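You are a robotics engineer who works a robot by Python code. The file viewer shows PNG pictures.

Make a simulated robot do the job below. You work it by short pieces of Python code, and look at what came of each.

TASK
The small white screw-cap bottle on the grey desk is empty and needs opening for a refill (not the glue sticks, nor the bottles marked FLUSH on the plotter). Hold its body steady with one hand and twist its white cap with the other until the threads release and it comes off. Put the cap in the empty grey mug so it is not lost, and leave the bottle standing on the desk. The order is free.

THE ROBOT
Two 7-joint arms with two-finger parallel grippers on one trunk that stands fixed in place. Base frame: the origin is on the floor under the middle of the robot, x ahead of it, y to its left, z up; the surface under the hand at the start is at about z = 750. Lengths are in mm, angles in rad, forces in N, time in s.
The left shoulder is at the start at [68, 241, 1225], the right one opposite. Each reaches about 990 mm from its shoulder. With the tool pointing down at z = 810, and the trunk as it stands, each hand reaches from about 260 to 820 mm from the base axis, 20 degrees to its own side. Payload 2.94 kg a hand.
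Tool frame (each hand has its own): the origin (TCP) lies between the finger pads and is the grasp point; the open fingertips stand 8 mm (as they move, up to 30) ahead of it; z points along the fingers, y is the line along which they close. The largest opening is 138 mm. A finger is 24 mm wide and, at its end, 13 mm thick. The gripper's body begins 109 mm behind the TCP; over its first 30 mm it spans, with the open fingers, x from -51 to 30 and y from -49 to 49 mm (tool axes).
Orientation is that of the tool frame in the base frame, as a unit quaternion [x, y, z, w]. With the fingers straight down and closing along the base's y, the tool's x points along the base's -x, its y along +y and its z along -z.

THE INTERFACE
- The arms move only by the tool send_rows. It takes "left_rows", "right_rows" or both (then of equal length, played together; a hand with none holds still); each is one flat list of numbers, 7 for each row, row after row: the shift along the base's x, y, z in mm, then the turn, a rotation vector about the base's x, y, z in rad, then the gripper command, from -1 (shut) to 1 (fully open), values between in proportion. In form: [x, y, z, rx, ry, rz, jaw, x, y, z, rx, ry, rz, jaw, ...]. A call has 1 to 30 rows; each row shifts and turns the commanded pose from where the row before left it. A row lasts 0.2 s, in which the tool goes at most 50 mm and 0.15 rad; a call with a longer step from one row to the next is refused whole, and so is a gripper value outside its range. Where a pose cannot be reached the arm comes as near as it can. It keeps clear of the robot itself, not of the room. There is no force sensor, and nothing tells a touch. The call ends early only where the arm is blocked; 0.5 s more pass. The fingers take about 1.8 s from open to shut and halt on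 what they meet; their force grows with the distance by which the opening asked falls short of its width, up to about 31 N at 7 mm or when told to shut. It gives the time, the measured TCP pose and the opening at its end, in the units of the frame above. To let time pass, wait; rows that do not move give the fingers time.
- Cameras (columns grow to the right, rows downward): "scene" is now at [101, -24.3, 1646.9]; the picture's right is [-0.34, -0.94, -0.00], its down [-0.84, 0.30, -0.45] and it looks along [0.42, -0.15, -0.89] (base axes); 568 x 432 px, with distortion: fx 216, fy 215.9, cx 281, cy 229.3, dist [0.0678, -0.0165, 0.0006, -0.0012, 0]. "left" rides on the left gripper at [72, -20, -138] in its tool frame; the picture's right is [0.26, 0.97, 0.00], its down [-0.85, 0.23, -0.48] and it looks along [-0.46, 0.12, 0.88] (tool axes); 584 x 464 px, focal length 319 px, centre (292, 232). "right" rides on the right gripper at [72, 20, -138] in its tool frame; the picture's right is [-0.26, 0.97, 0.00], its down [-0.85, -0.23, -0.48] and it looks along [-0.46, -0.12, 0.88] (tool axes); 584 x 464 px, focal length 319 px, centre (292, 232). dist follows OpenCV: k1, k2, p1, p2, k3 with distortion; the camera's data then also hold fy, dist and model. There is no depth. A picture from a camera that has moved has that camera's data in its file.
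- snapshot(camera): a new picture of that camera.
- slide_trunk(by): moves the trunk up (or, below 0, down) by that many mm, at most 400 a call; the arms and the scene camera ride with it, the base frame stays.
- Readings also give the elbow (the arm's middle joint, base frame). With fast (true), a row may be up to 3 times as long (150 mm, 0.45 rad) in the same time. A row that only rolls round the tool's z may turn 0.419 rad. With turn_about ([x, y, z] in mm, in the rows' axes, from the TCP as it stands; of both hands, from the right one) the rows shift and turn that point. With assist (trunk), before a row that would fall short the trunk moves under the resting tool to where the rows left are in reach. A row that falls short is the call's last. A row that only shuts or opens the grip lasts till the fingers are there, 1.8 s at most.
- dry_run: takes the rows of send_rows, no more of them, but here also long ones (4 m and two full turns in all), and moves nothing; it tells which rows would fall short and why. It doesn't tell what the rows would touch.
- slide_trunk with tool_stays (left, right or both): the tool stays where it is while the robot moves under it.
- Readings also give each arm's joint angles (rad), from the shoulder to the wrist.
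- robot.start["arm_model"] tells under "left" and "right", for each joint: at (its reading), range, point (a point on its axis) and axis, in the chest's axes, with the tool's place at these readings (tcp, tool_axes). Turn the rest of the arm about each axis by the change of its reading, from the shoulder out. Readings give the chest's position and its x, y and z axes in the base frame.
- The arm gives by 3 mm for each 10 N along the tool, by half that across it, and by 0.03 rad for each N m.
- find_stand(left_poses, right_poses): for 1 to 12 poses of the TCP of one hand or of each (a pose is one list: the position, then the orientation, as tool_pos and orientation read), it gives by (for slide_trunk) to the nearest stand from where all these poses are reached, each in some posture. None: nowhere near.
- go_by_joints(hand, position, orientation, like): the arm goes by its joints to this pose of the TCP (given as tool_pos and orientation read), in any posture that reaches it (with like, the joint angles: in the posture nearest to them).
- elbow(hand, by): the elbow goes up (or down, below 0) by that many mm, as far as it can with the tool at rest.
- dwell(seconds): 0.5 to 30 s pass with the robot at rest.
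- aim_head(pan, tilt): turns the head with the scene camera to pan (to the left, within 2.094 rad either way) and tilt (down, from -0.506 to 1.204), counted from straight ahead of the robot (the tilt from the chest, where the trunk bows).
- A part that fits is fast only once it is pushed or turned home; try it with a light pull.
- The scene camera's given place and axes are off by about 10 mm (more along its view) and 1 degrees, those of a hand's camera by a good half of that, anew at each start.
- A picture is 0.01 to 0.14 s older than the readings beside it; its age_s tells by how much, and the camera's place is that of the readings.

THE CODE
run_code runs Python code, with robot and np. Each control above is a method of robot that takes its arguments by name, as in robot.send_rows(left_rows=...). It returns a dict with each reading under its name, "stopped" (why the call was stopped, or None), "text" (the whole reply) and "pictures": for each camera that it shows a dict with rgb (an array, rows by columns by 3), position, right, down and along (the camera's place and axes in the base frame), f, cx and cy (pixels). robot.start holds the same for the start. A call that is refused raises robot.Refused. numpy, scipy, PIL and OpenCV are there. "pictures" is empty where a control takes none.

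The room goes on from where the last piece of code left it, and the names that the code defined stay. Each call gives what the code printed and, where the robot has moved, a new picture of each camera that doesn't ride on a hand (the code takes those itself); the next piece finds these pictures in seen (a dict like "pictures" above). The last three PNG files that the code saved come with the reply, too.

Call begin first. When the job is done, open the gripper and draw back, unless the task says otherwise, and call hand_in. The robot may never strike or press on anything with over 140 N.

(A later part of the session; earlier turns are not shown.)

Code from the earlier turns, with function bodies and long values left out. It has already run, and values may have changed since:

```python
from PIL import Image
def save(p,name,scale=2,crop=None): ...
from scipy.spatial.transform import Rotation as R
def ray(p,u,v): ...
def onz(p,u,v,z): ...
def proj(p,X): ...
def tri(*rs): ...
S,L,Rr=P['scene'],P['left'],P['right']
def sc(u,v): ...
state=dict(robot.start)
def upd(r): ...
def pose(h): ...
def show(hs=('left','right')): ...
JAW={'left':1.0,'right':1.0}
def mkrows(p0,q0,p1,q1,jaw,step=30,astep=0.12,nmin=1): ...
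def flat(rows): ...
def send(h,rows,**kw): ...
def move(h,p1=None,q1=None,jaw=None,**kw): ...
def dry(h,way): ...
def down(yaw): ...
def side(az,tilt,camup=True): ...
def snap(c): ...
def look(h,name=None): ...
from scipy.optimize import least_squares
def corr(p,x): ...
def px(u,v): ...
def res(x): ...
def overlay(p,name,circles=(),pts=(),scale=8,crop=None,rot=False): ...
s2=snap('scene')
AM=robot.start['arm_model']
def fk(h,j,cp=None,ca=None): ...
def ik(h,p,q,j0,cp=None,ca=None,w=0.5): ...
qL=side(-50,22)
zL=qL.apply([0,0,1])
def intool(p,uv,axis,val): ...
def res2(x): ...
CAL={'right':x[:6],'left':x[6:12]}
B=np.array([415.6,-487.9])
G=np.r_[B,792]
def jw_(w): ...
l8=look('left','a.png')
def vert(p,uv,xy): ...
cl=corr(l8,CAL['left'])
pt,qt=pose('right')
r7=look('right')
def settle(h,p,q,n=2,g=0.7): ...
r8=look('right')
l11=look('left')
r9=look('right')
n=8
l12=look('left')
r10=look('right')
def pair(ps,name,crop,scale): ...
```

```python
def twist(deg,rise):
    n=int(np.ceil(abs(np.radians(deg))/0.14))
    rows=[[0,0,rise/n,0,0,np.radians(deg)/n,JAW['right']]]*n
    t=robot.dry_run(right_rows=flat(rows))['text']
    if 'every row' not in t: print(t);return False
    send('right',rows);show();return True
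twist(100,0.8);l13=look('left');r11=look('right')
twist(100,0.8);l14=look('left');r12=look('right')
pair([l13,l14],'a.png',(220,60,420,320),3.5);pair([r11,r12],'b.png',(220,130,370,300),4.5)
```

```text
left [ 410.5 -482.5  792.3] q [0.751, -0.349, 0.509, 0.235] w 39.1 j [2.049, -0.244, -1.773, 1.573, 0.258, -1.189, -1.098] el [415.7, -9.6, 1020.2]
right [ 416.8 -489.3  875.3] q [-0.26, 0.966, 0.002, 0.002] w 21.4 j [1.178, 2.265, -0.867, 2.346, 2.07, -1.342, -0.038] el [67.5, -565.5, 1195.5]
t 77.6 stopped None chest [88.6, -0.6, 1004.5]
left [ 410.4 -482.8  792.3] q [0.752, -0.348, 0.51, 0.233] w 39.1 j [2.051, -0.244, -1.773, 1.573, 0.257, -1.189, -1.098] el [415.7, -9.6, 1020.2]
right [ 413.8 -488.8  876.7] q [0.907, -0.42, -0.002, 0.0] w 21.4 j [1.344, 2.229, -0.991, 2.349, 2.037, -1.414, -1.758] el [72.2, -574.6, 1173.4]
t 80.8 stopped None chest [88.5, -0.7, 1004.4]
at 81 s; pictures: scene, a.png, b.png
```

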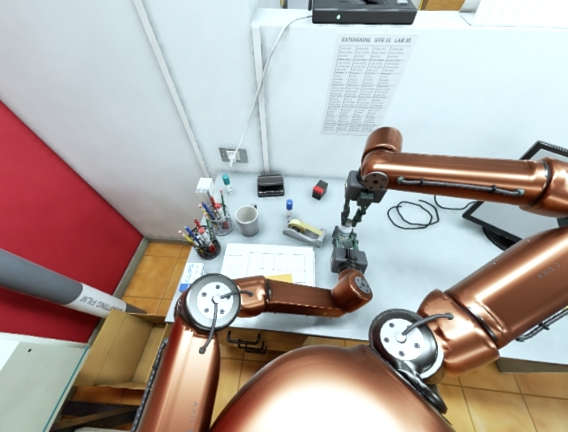

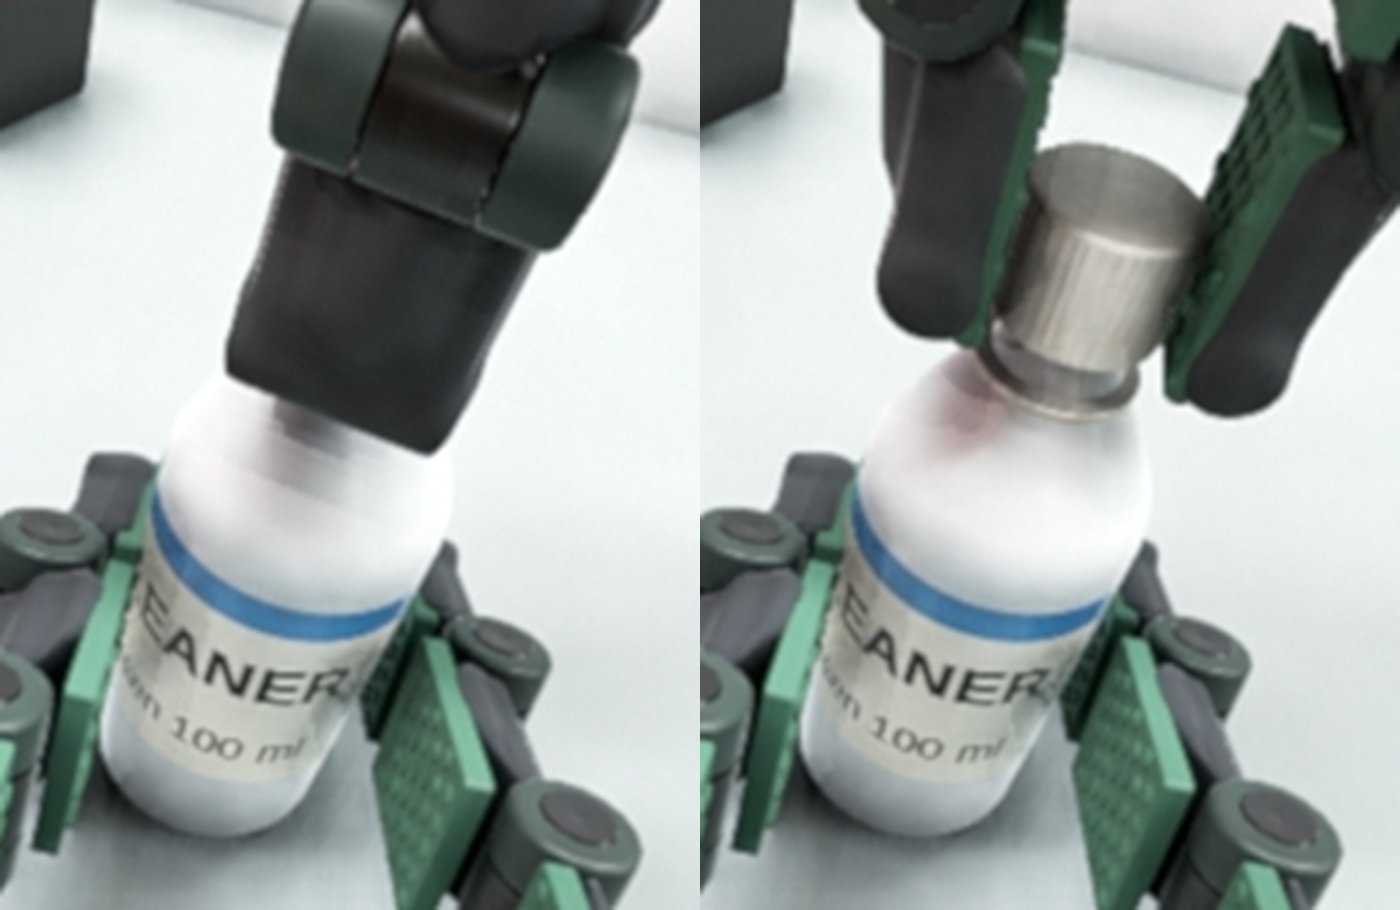

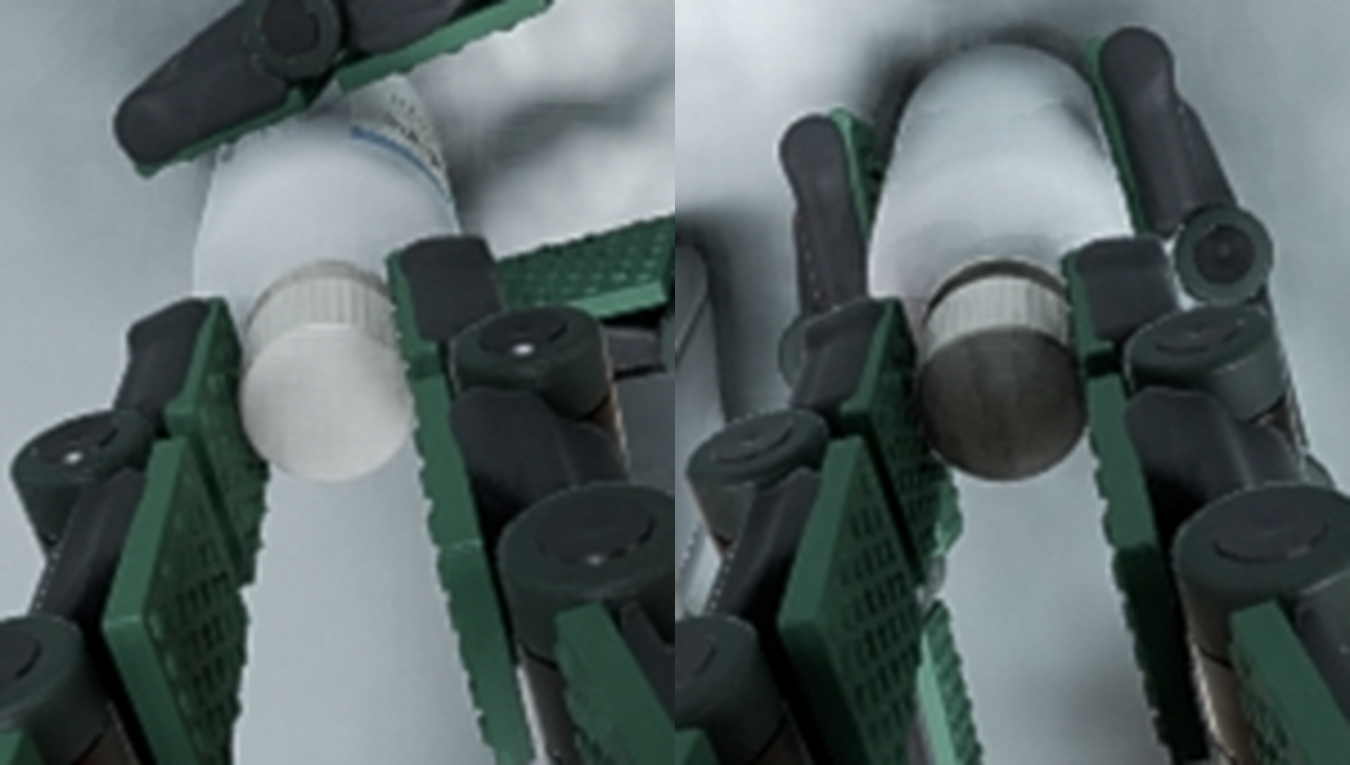

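```python
sN=snap('scene');save(sN,'a.png',5,(400,100,568,300))
print(tri(ray(s2,603/2,336/2),ray(S,1103/2,405/2),ray(sN,538,141)))
print(tri(ray(s2,595/2,435/2),ray(S,934/2,494/2),ray(sN,463,212)))
for z in (1000,1050,1100):print(onz(s2,603/2,336/2,z),onz(s2,760/2,337/2,z),onz(sN,538,141,z))
print(fk('right',state['right_joint angles'])[2])
```

```text
(array([ 191.8, -935.5, 1050.6]), [np.float64(6.077421247933298), np.float64(7.552651462932315), np.float64(2.445434370811052)])
(array([ 176.5, -833.4,  820. ]), [np.float64(6.6336554139626305), np.float64(6.573276292499225), np.float64(10.019980138251137)])
[ 203.2 -995.1 1000. ] [ -171.6 -1089.2  1000. ] [  189.3 -1046.8  1000. ]
[ 192.2 -926.3 1050. ] [ -154.3 -1013.2  1050. ] [ 194.1 -935.1 1050. ]
[ 181.2 -857.4 1100. ] [-136.9 -937.2 1100. ] [ 199.  -823.5 1100. ]
[[ 107.6 -175.1  999.7]
 [ 132.2 -244.  1010. ]
 [ 104.6 -341.9 1057.7]
 [  71.  -575.9 1175.3]
 [ 181.9 -545.5 1172. ]
 [ 416.  -487.9 1135. ]
 [ 416.  -487.7 1080. ]]
at 81 s; pictures: a.png
```

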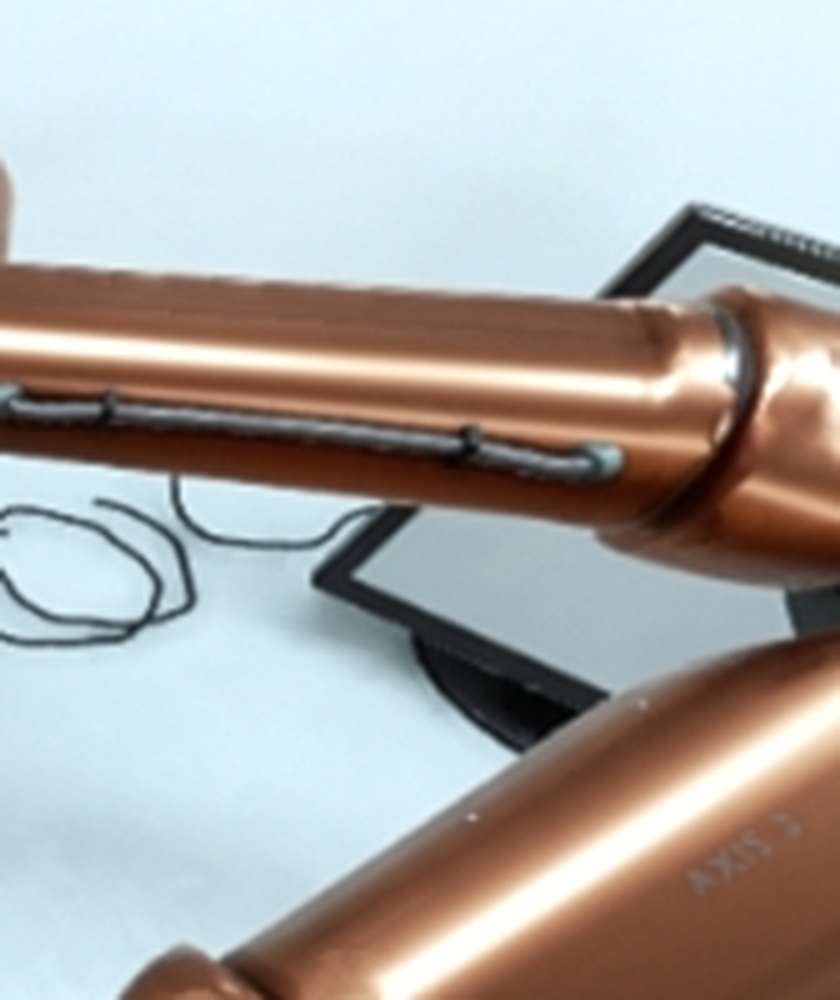

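```python
twist(50,0.4);l15=look('left')
send('right',[[0,0,1,0,0,0,-1]]*3+[[0,0,0,0,0,0,-1]]);show();l16=look('left')
pair([l15,l16],'a.png',(220,60,420,320),3.5)
```

```text
left [ 410.4 -482.7  792.6] q [0.752, -0.348, 0.509, 0.233] w 39.1 j [2.051, -0.243, -1.772, 1.574, 0.258, -1.187, -1.098] el [415.7, -9.6, 1020.2]
right [ 413.8 -489.   877.1] q [1.0, 0.001, -0.002, 0.0] w 21.4 j [1.386, 2.224, -1.025, 2.353, 2.028, -1.429, -2.62] el [68.4, -576.3, 1169.7]
t 82.8 stopped None chest [88.8, -0.9, 1004.4]
left [ 410.2 -482.6  792.6] q [0.752, -0.348, 0.509, 0.233] w 39.1 j [2.051, -0.243, -1.772, 1.574, 0.258, -1.187, -1.098] el [415.7, -9.6, 1020.2]
right [ 414.6 -488.   881. ] q [1.0, 0.0, -0.001, 0.0] w 21.4 j [1.389, 2.227, -1.019, 2.353, 2.032, -1.435, -2.62] el [67.1, -577.0, 1172.3]
t 83.6 stopped None chest [88.6, -0.9, 1004.4]
at 84 s; pictures: scene, a.png
```

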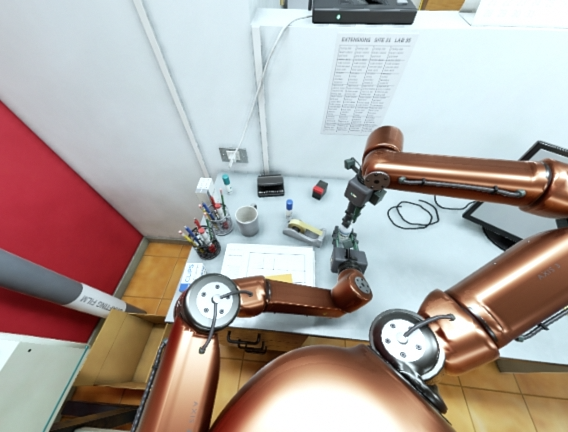

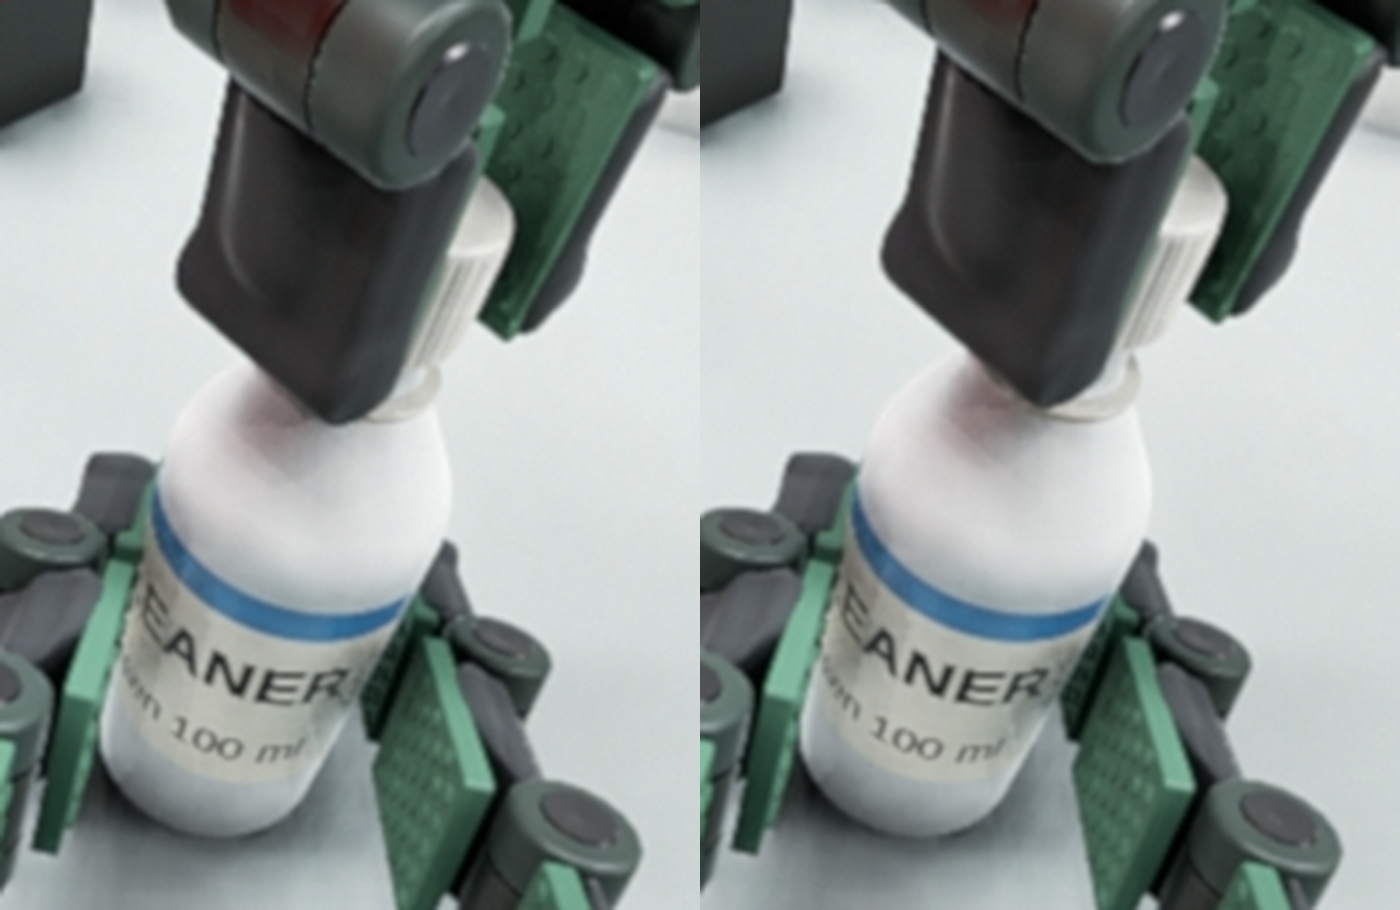

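```python
send('right',[[0,0,1.5,0,0,0,-1]]*4);show();l17=look('left')
ok=abs(state['left_tool_pos'][2]-792.5)<1.5
if ok: send('right',[[0,0,4,0,0,0,-1]]*5)
show();l18=look('left');r13=look('right','b.png')
pair([l17,l18],'a.png',(220,0,440,320),3)
```

```text
left [ 410.3 -482.7  792.3] q [0.752, -0.348, 0.509, 0.233] w 39.1 j [2.051, -0.243, -1.77, 1.576, 0.258, -1.189, -1.1] el [415.7, -9.6, 1020.2]
right [ 414.9 -488.6  886.1] q [1.0, 0.0, -0.001, 0.0] w 21.4 j [1.429, 2.222, -1.033, 2.346, 2.039, -1.463, -2.615] el [69.4, -581.8, 1169.7]
t 84.8 stopped None chest [89.4, -0.2, 1003.3]
left [ 410.3 -482.6  792.5] q [0.752, -0.348, 0.509, 0.233] w 39.1 j [2.051, -0.243, -1.77, 1.576, 0.258, -1.189, -1.1] el [415.7, -9.6, 1020.2]
right [ 414.3 -489.9  906.1] q [1.0, 0.0, -0.001, 0.001] w 21.4 j [1.449, 2.224, -0.991, 2.318, 2.077, -1.52, -2.623] el [68.2, -578.6, 1164.7]
t 86.7 stopped None chest [89.3, -0.0, 1003.3]
at 87 s; pictures: scene, b.png, a.png
```

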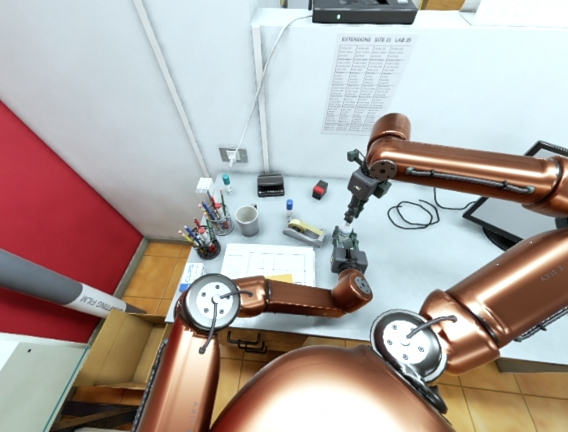

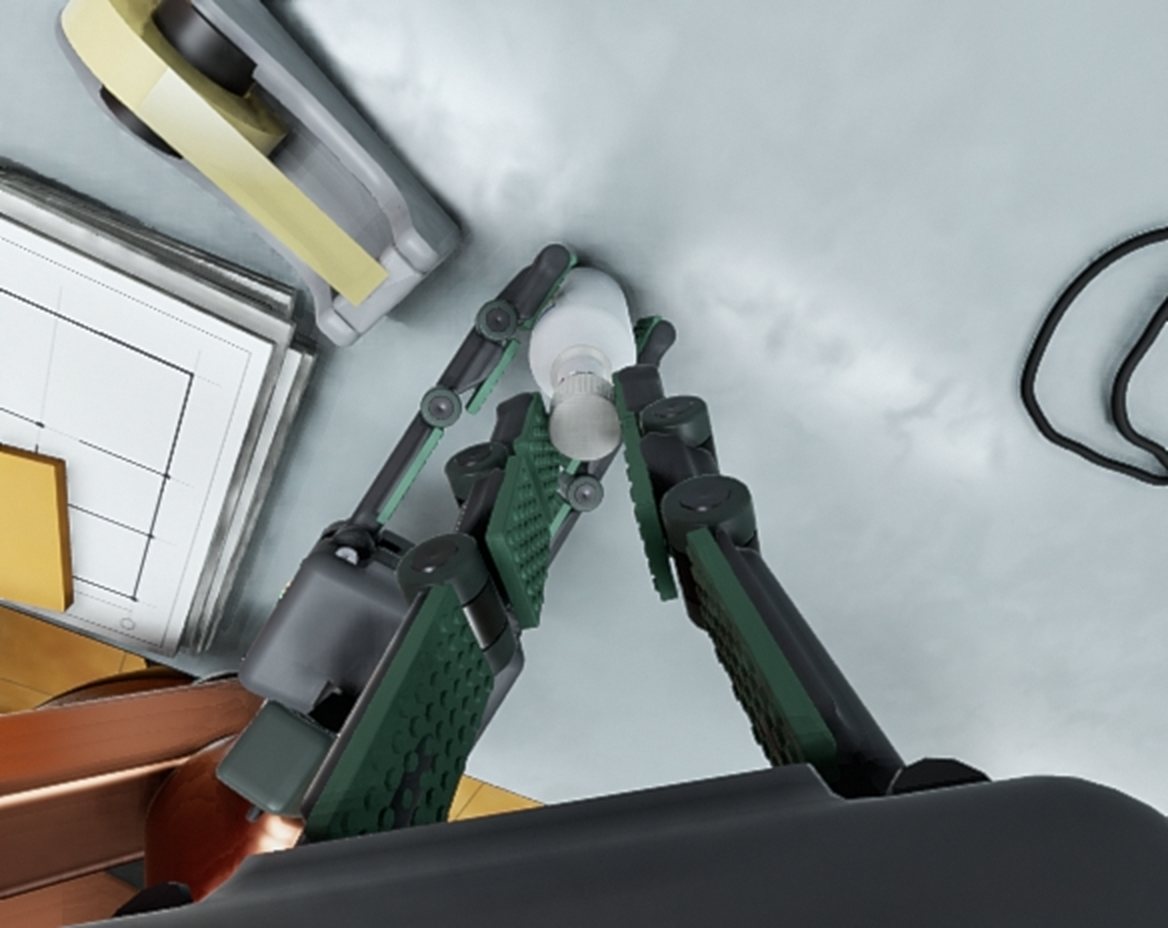

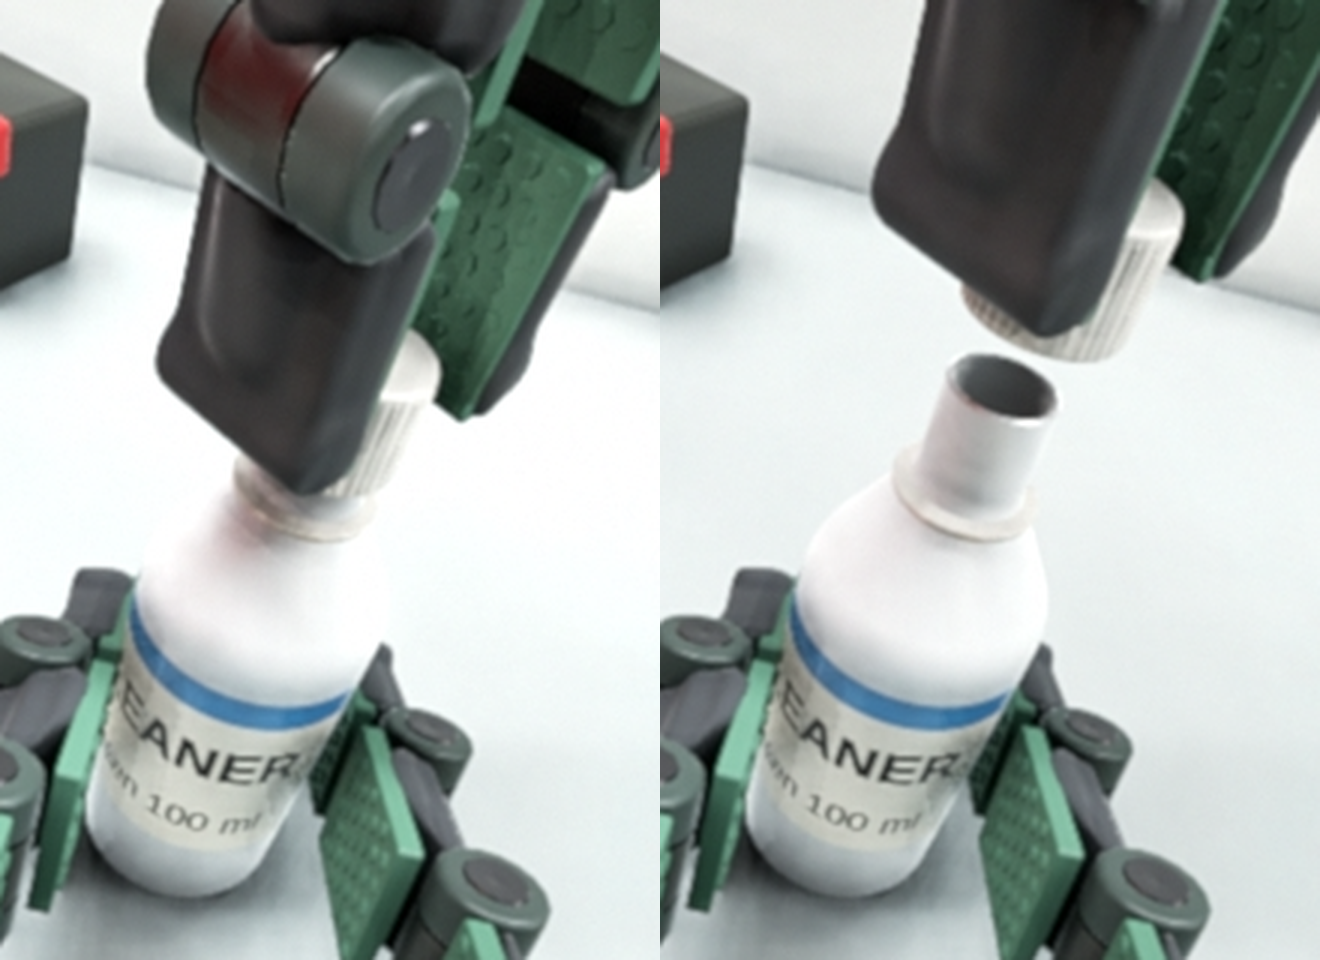

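```python
move('right',np.r_[B+[15,-15],985],down(179.5),step=15)
n=18;send('right',[[0,0,0,0,0,np.radians(-150)/n,-1]]*n)
for w in (37,42,50,61):
    send('left',[[0,0,0,0,0,0,jw_(w)]])
l19=look('left')
move('left',G-28*zL+[0,0,16],qL,step=8)
move('left',G-48*zL+[0,0,45],qL,step=10);show()
l20=look('left','b.png');r14=look('right','c.png')
```

```text
left [ 385.  -453.3  854. ] q [0.751, -0.351, 0.508, 0.234] w 60.9 j [2.124, -0.152, -1.658, 1.78, 0.33, -1.309, -1.141] el [423.8, 3.6, 1058.2]
right [ 431.9 -500.   984. ] q [-0.259, 0.966, -0.002, -0.001] w 21.4 j [1.244, 2.196, -0.635, 2.122, 2.194, -1.682, -0.052] el [87.5, -574.0, 1185.7]
t 97.5 stopped None chest [88.5, 0.4, 1004.3]
at 98 s; pictures: scene, b.png, c.png
```

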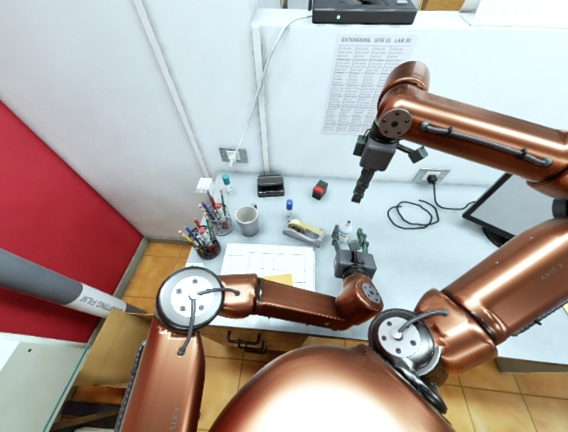

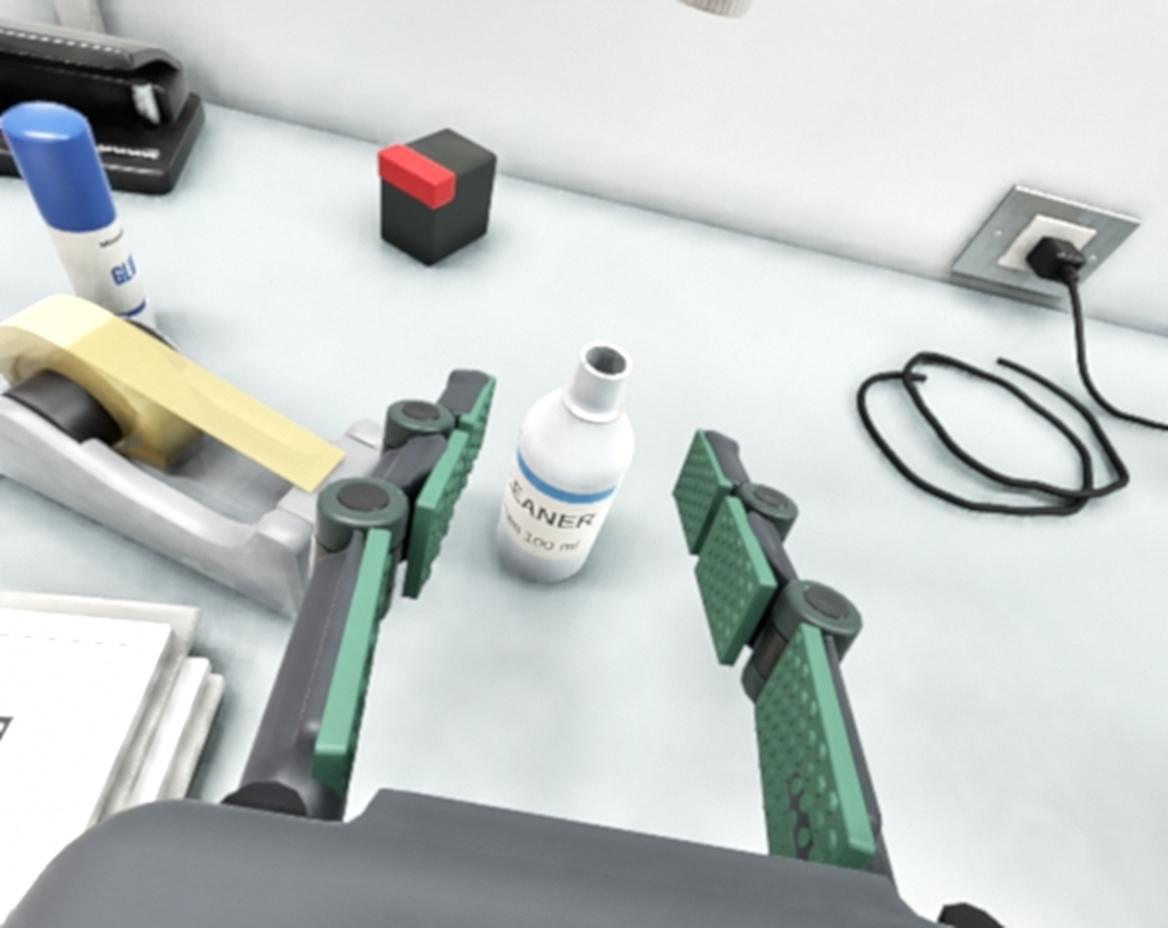

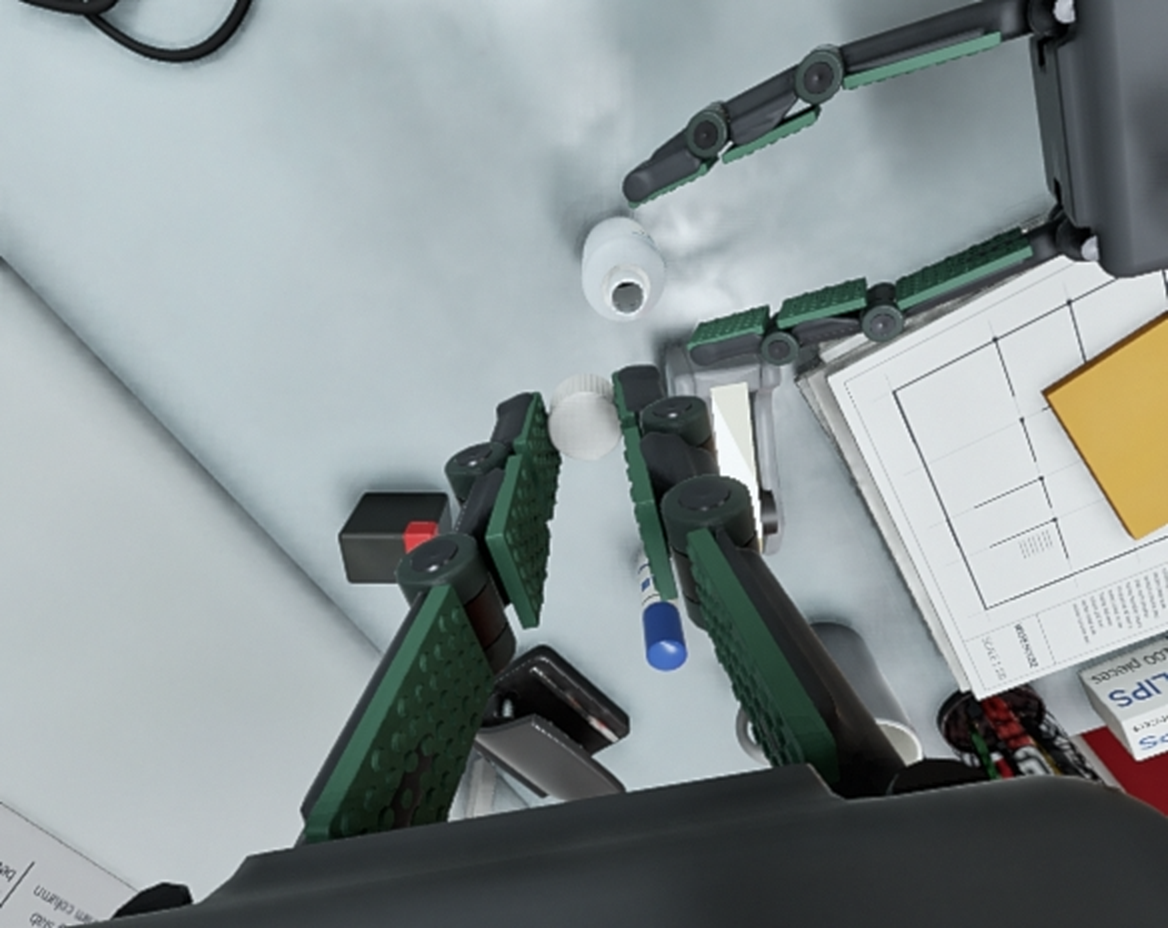

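```python
move('left',[385,-435,895],qL,step=12)
print(dry('right',[([560,-380,1000],down(30)),([670,-240,990],down(30)),([670,-240,830],down(30))])['text'])
move('right',[560,-400,1000],down(30),step=25)
move('right',[660,-290,990],down(30),step=25);show()
m1=look('right','a.png')
move('right',[700,-230,985],down(-30),step=20);show(['right'])
m2=look('right','b.png')
```

```text
right hand would fall short: row 8 (row 8: joint 2 at its end (1 is at the shoulder); short by 32.0 mm and 0.0 rad; the last pose is in reach with the trunk moved by -50.0 mm; with assist the robot looks for a place from which the rows are in reach)
left [ 383.7 -434.8  896.5] q [0.751, -0.349, 0.507, 0.238] w 60.9 j [2.162, -0.075, -1.587, 1.874, 0.382, -1.335, -1.171] el [438.5, 25.7, 1083.7]
right [ 658.8 -291.2  990.5] q [-0.258, 0.966, 0.001, 0.002] w 21.4 j [-0.812, 2.56, 1.407, 1.485, 2.108, -1.648, 0.208] el [342.0, -452.7, 1201.5]
t 103.4 stopped None chest [87.6, -0.2, 1004.1]
right [ 662.4 -287.7  989. ] q [-0.221, 0.975, 0.002, 0.0] w 21.4 j [-1.004, 2.557, 1.691, 1.487, 1.983, -1.754, 0.344] el [357.1, -459.4, 1169.1]
t 104.2 stopped None chest [88.7, -0.7, 1002.8]
at 104 s; pictures: scene, a.png, b.png
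```

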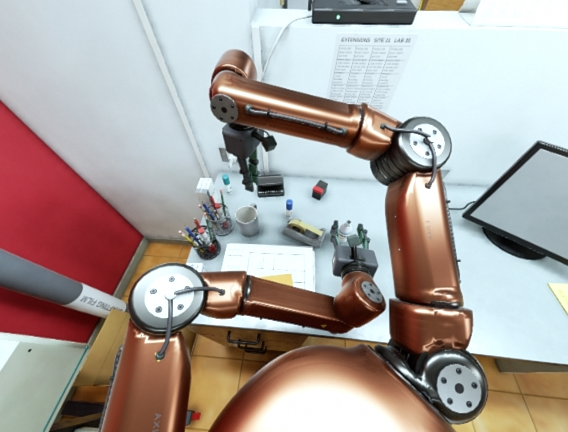

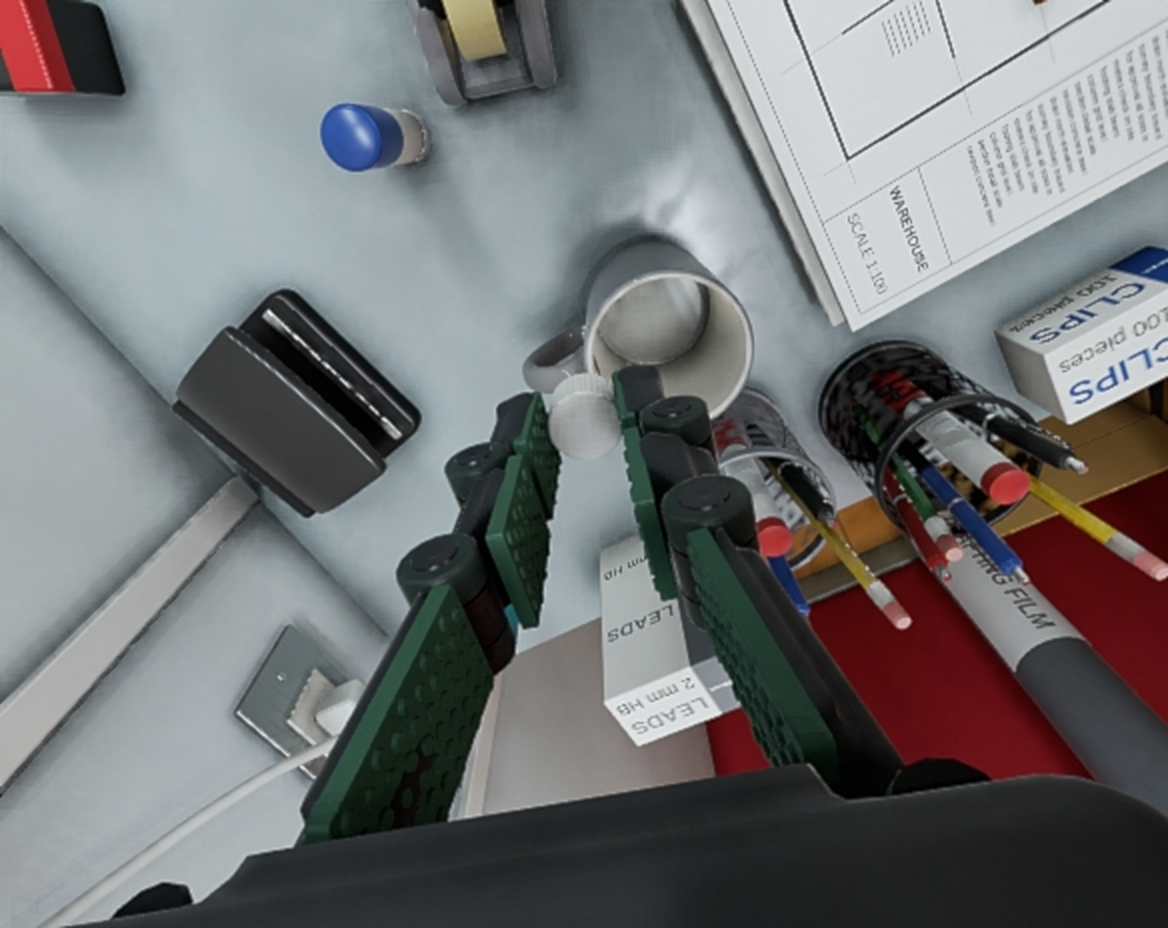

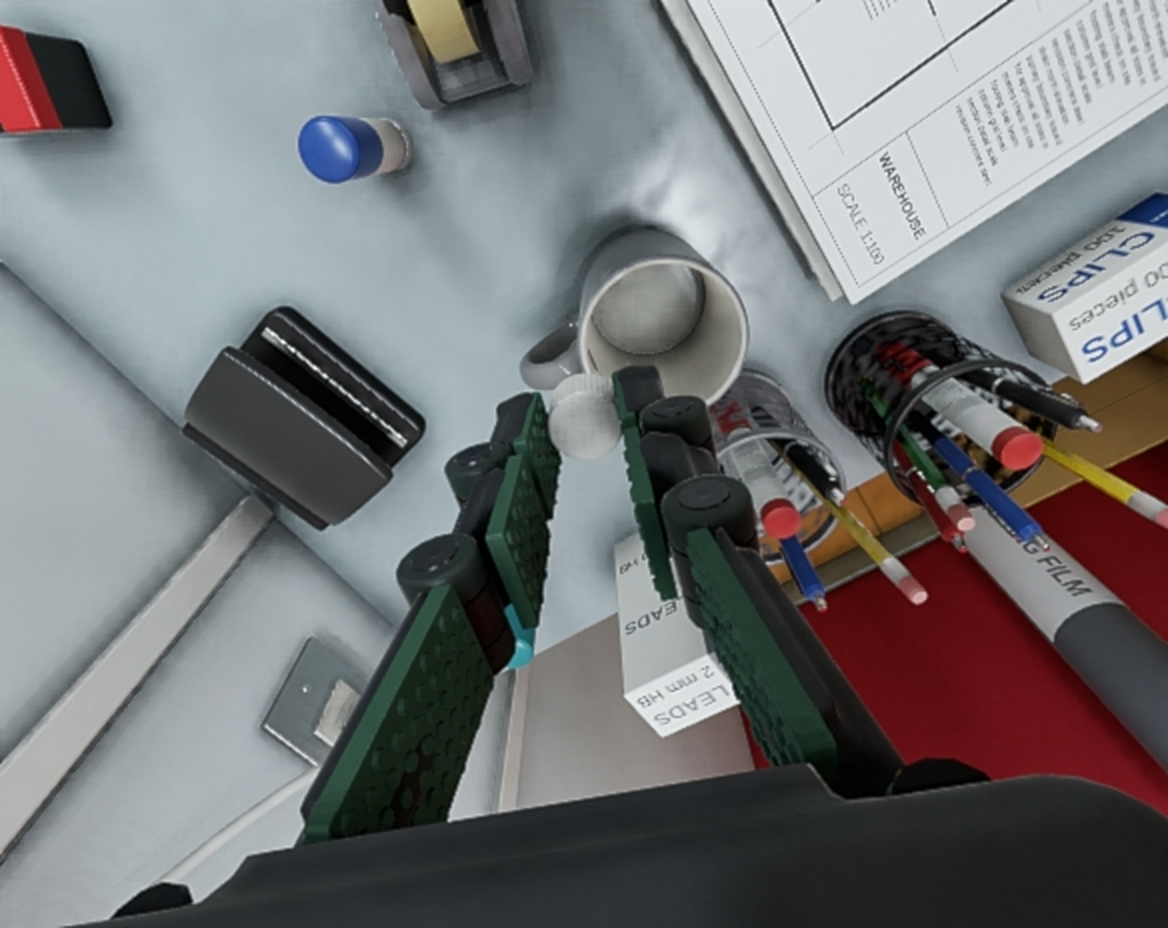

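```python
c1,c2=corr(m1,CAL['right']),corr(m2,CAL['right'])
L['tool']=(np.array(robot.start['left_tool_pos']),R.from_quat(robot.start['left_orientation'])); cL=corr(L,CAL['left'])
rim=[(c1,[(585,345),(600,303),(665,269),(725,290),(754,345),(740,392)]),(c2,[(579,335),(595,292),(660,257),(720,278),(749,335),(735,380)]),
     (cL,[(280,312),(295,276),(330,261),(370,275),(390,315),(375,352),(340,367),(298,350)])]
def fm(x): return [np.linalg.norm(onz(p,*px(*uv),x[2])[:2]-x[:2])-x[3] for p,uvs in rim for uv in uvs]
sm=least_squares(fm,[670,-240,845,40]);print(sm.x,np.array(sm.fun));M=sm.x
overlay(c1,'a.png',[tuple(M),(M[0],M[1],752,M[3]-2)],scale=5,crop=(240,90,440,260))
print('pens',tri(ray(c1,*px(775,537)),ray(cL,*px(397,430))),tri(ray(c1,*px(1005,483)),ray(cL,*px(532,396))))
rng=np.random.default_rng(0)
for z in (980,900,810):
    sols=[]
    for k in range(14):
        j0=np.array(state['right_joint angles']) if k==0 else rng.uniform(np.array(AM['right']['range'])[:,0],np.array(AM['right']['range'])[:,1])
        j,e_=ik('right',np.r_[M[:2],z],down(30),j0)
        if e_<1: print(z,k,j.round(2).tolist(),fk('right',j)[2][3])
```

```text
[ 673.9 -246.6  832.4   41.6] [-0.4  2.4  3.   1.5  1.2 -0.4 -0.7  0.5  0.6 -0.5  0.3 -0.5 -0.5 -4.8 -3.   0.5 -0.2 -2.2  0.7  2.5]
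pens (array([ 730.5, -179.2,  880.9]), [np.float64(1.1435157717416822), np.float64(1.1435157717416593)]) (array([676.5, -89.6, 881. ]), [np.float64(1.9783446448868247), np.float64(1.978344644886894)])
980 1 [2.66, 1.02, -2.56, 1.34, -0.62, 1.34, 2.9] [ 357.8 -386.1 1290.2]
980 2 [2.67, 0.02, 2.56, 1.3, -2.29, -1.47, -0.96] [ 378.4  -61.9 1251.8]
980 3 [2.33, -0.19, 1.87, 1.27, -1.78, -1.84, -1.14] [ 423.4  -27.5 1137.2]
980 5 [2.54, 1.1, -2.32, 1.32, -0.79, 1.43, 2.99] [ 368.2 -412.6 1262.7]
980 9 [2.18, -0.21, 1.6, 1.27, -1.6, -2.0, -1.16] [ 440.4  -33.4 1093.4]
980 12 [2.78, 0.17, 2.56, 1.59, 0.71, 1.31, 1.95] [ 353.2 -104.5 1303.3]
900 1 [1.5, 1.05, -0.71, 1.77, 1.63, -2.0, 0.52] [ 433.1 -470.1 1012.6]
900 2 [1.97, -0.32, 1.46, 1.78, 1.54, 2.0, 1.55] [ 437.5  -18.  1013.1]
900 4 [1.5, 1.05, -0.71, 1.77, 1.63, -2.0, 0.52] [ 433.1 -470.1 1012.6]
900 5 [1.5, 1.05, -0.71, 1.77, 1.63, -2.0, 0.52] [ 433.1 -470.1 1012.6]
900 6 [2.56, 1.02, -2.56, 1.44, -0.66, 1.17, 2.94] [ 376.7 -393.2 1267.7]
900 7 [1.97, -0.32, 1.46, 1.78, 1.54, 2.0, 1.55] [ 437.5  -18.  1013.1]
900 9 [1.97, -0.29, 1.45, 1.38, -1.43, -2.0, -1.18] [ 443.7  -26.6 1018.2]
900 13 [2.42, -0.22, 2.09, 1.77, 1.24, 1.56, 1.63] [ 404.3  -10.1 1150.6]
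810 4 [2.41, 1.01, -2.51, 1.49, -0.74, 1.02, 2.99] [ 405.3 -399.2 1229.4]
810 5 [1.26, 0.94, -0.6, 1.82, 1.42, -2.0, 0.49] [ 425.3 -465.3  928.6]
810 6 [1.8, -0.36, 1.39, 1.44, -1.3, -1.93, -1.17] [433.6 -22.4 954.1]
810 7 [2.54, -0.02, 2.56, 1.8, 1.09, 1.1, 1.71] [ 406.2  -55.7 1209.4]
810 9 [1.84, 1.21, -1.47, 1.84, 1.78, -1.44, 0.48] [ 407.7 -484.3 1104.3]
810 11 [1.65, 1.18, -1.2, 1.84, 1.69, -1.59, 0.5] [ 411.9 -491.7 1057.8]
at 104 s; pictures: a.png
```

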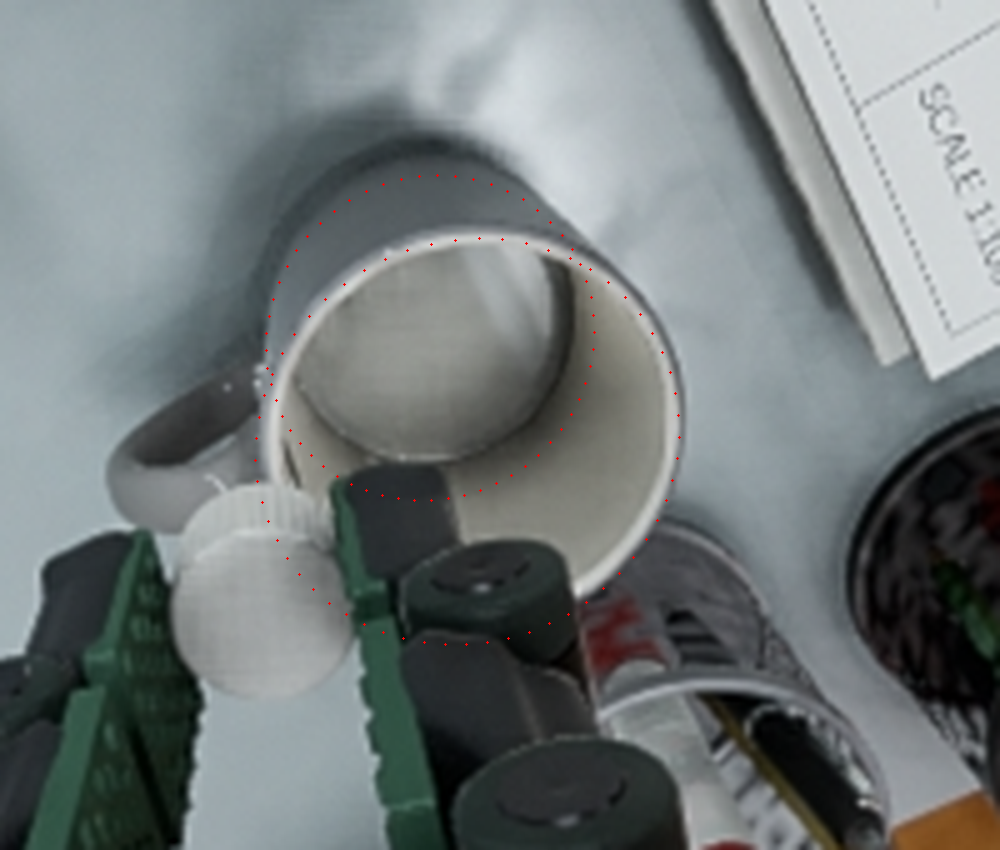

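```python
Mx=np.array([669,-247.])
def lean(deg,az,yaw):
    a=np.radians(az); ax=np.cross([0,0,1],[np.cos(a),np.sin(a),0])   # wrist leans toward az
    return R.from_rotvec(ax*np.radians(deg))*down(yaw)
for deg in (0,5,8,12):
  for az in ((0,) if deg==0 else (-60,-90,-130,-170)):
    q=lean(deg,az,30);z=q.apply([0,0,1]);T=np.r_[Mx,840]
    t=dry('right',[(T-100*z,q),(T,q)])['text']
    j,e_=ik('right',T,q,np.array(state['right_joint angles']))
    print(deg,az,t[:120],j.round(2).tolist(),round(e_,1))
```

```text
0 0 right hand would fall short: row 1, 2 (row 1: joint 2 at its end (1 is at the shoulder); short by 28.0 mm and 0.035 rad; [-1.14, 2.56, 1.54, 1.72, 1.88, -1.41, 0.39] 14.6
5 -60 right hand would fall short: row 1, 2 (row 1: joint 2 at its end (1 is at the shoulder); short by 27.0 mm and 0.052 rad; [-1.14, 2.56, 1.53, 1.66, 1.97, -1.39, 0.32] 13.3
5 -90 right hand would fall short: row 2, 3, 5 (row 2: joint 2 at its end (1 is at the shoulder); short by 12.0 mm and 0.017 r [-1.14, 2.56, 1.53, 1.67, 1.95, -1.37, 0.33] 5.0
5 -130 right hand would fall short: row 5 (row 5: the arm would meet the other arm; short by 7.0 mm and 0.0 rad; the last pose  [-1.14, 2.55, 1.53, 1.72, 1.89, -1.35, 0.37] 0.0
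5 -170 right hand would fall short: row 5 (row 5: the arm would meet the other arm; short by 14.0 mm and 0.0 rad; the last pose [-1.14, 2.55, 1.53, 1.75, 1.82, -1.36, 0.43] 0.0
8 -60 right hand would fall short: row 1, 2 (row 1: the arm would meet the other arm; short by 27.0 mm and 0.07 rad; the last  [-1.14, 2.56, 1.53, 1.63, 2.02, -1.39, 0.27] 13.2
8 -90 right hand would fall short: row 5 (row 5: the arm would meet the other arm; short by 20.0 mm and 0.0 rad; the last pose [-1.14, 2.55, 1.52, 1.64, 1.99, -1.35, 0.29] 0.0
8 -130 every row is in reach [-1.14, 2.51, 1.52, 1.75, 1.88, -1.29, 0.37] 0.0
8 -170 every row is in reach [-1.14, 2.52, 1.53, 1.81, 1.77, -1.31, 0.46] 0.0
12 -60 right hand would fall short: row 1, 2 (row 1: joint 2 at its end (1 is at the shoulder); short by 20.0 mm and 0.07 rad;  [-1.14, 2.56, 1.52, 1.58, 2.1, -1.39, 0.22] 13.6
12 -90 every row is in reach [-1.14, 2.53, 1.51, 1.63, 2.05, -1.3, 0.24] 0.0
12 -130 every row is in reach [-1.14, 2.47, 1.51, 1.8, 1.88, -1.21, 0.37] 0.0
12 -170 every row is in reach [-1.14, 2.48, 1.51, 1.88, 1.71, -1.25, 0.51] 0.0
at 104 s; pictures: scene
```

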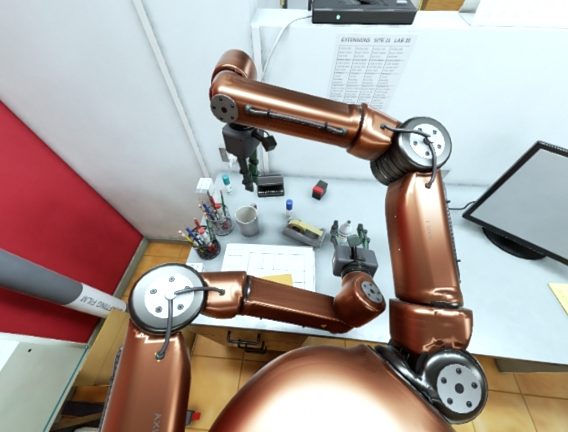

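```python
t=dry('left',[([440,-370,905],qL)])['text'];print(t)
if 'every' in t: move('left',[440,-370,905],qL,step=20)
qM=lean(9,-140,40);zM=qM.apply([0,0,1]);T=np.r_[Mx,845]
t=dry('right',[(T-110*zM,qM),(T,qM)])['text'];print(t)
if 'every' in t:
    move('right',T-120*zM,qM,step=15,astep=0.06); m3=look('right','a.png')
    move('right',T-70*zM,qM,step=12); m4=look('right','b.png')
show()
save(snap('scene'),'c.png',6,(170,130,330,280))
```

```text
every row is in reach
every row is in reach
left [ 438.7 -368.9  904.4] q [0.751, -0.351, 0.507, 0.234] w 60.9 j [2.114, 0.143, -1.63, 2.044, 0.323, -1.292, -1.19] el [476.7, 95.2, 1095.3]
right [ 660.1 -254.9  914.9] q [-0.341, 0.937, 0.026, 0.071] w 21.4 j [-0.892, 2.48, 1.389, 1.745, 2.016, -1.335, 0.164] el [332.9, -481.2, 1183.6]
t 108.6 stopped None chest [89.2, -0.7, 1003.8]
at 109 s; pictures: scene, a.png, b.png, c.png
```

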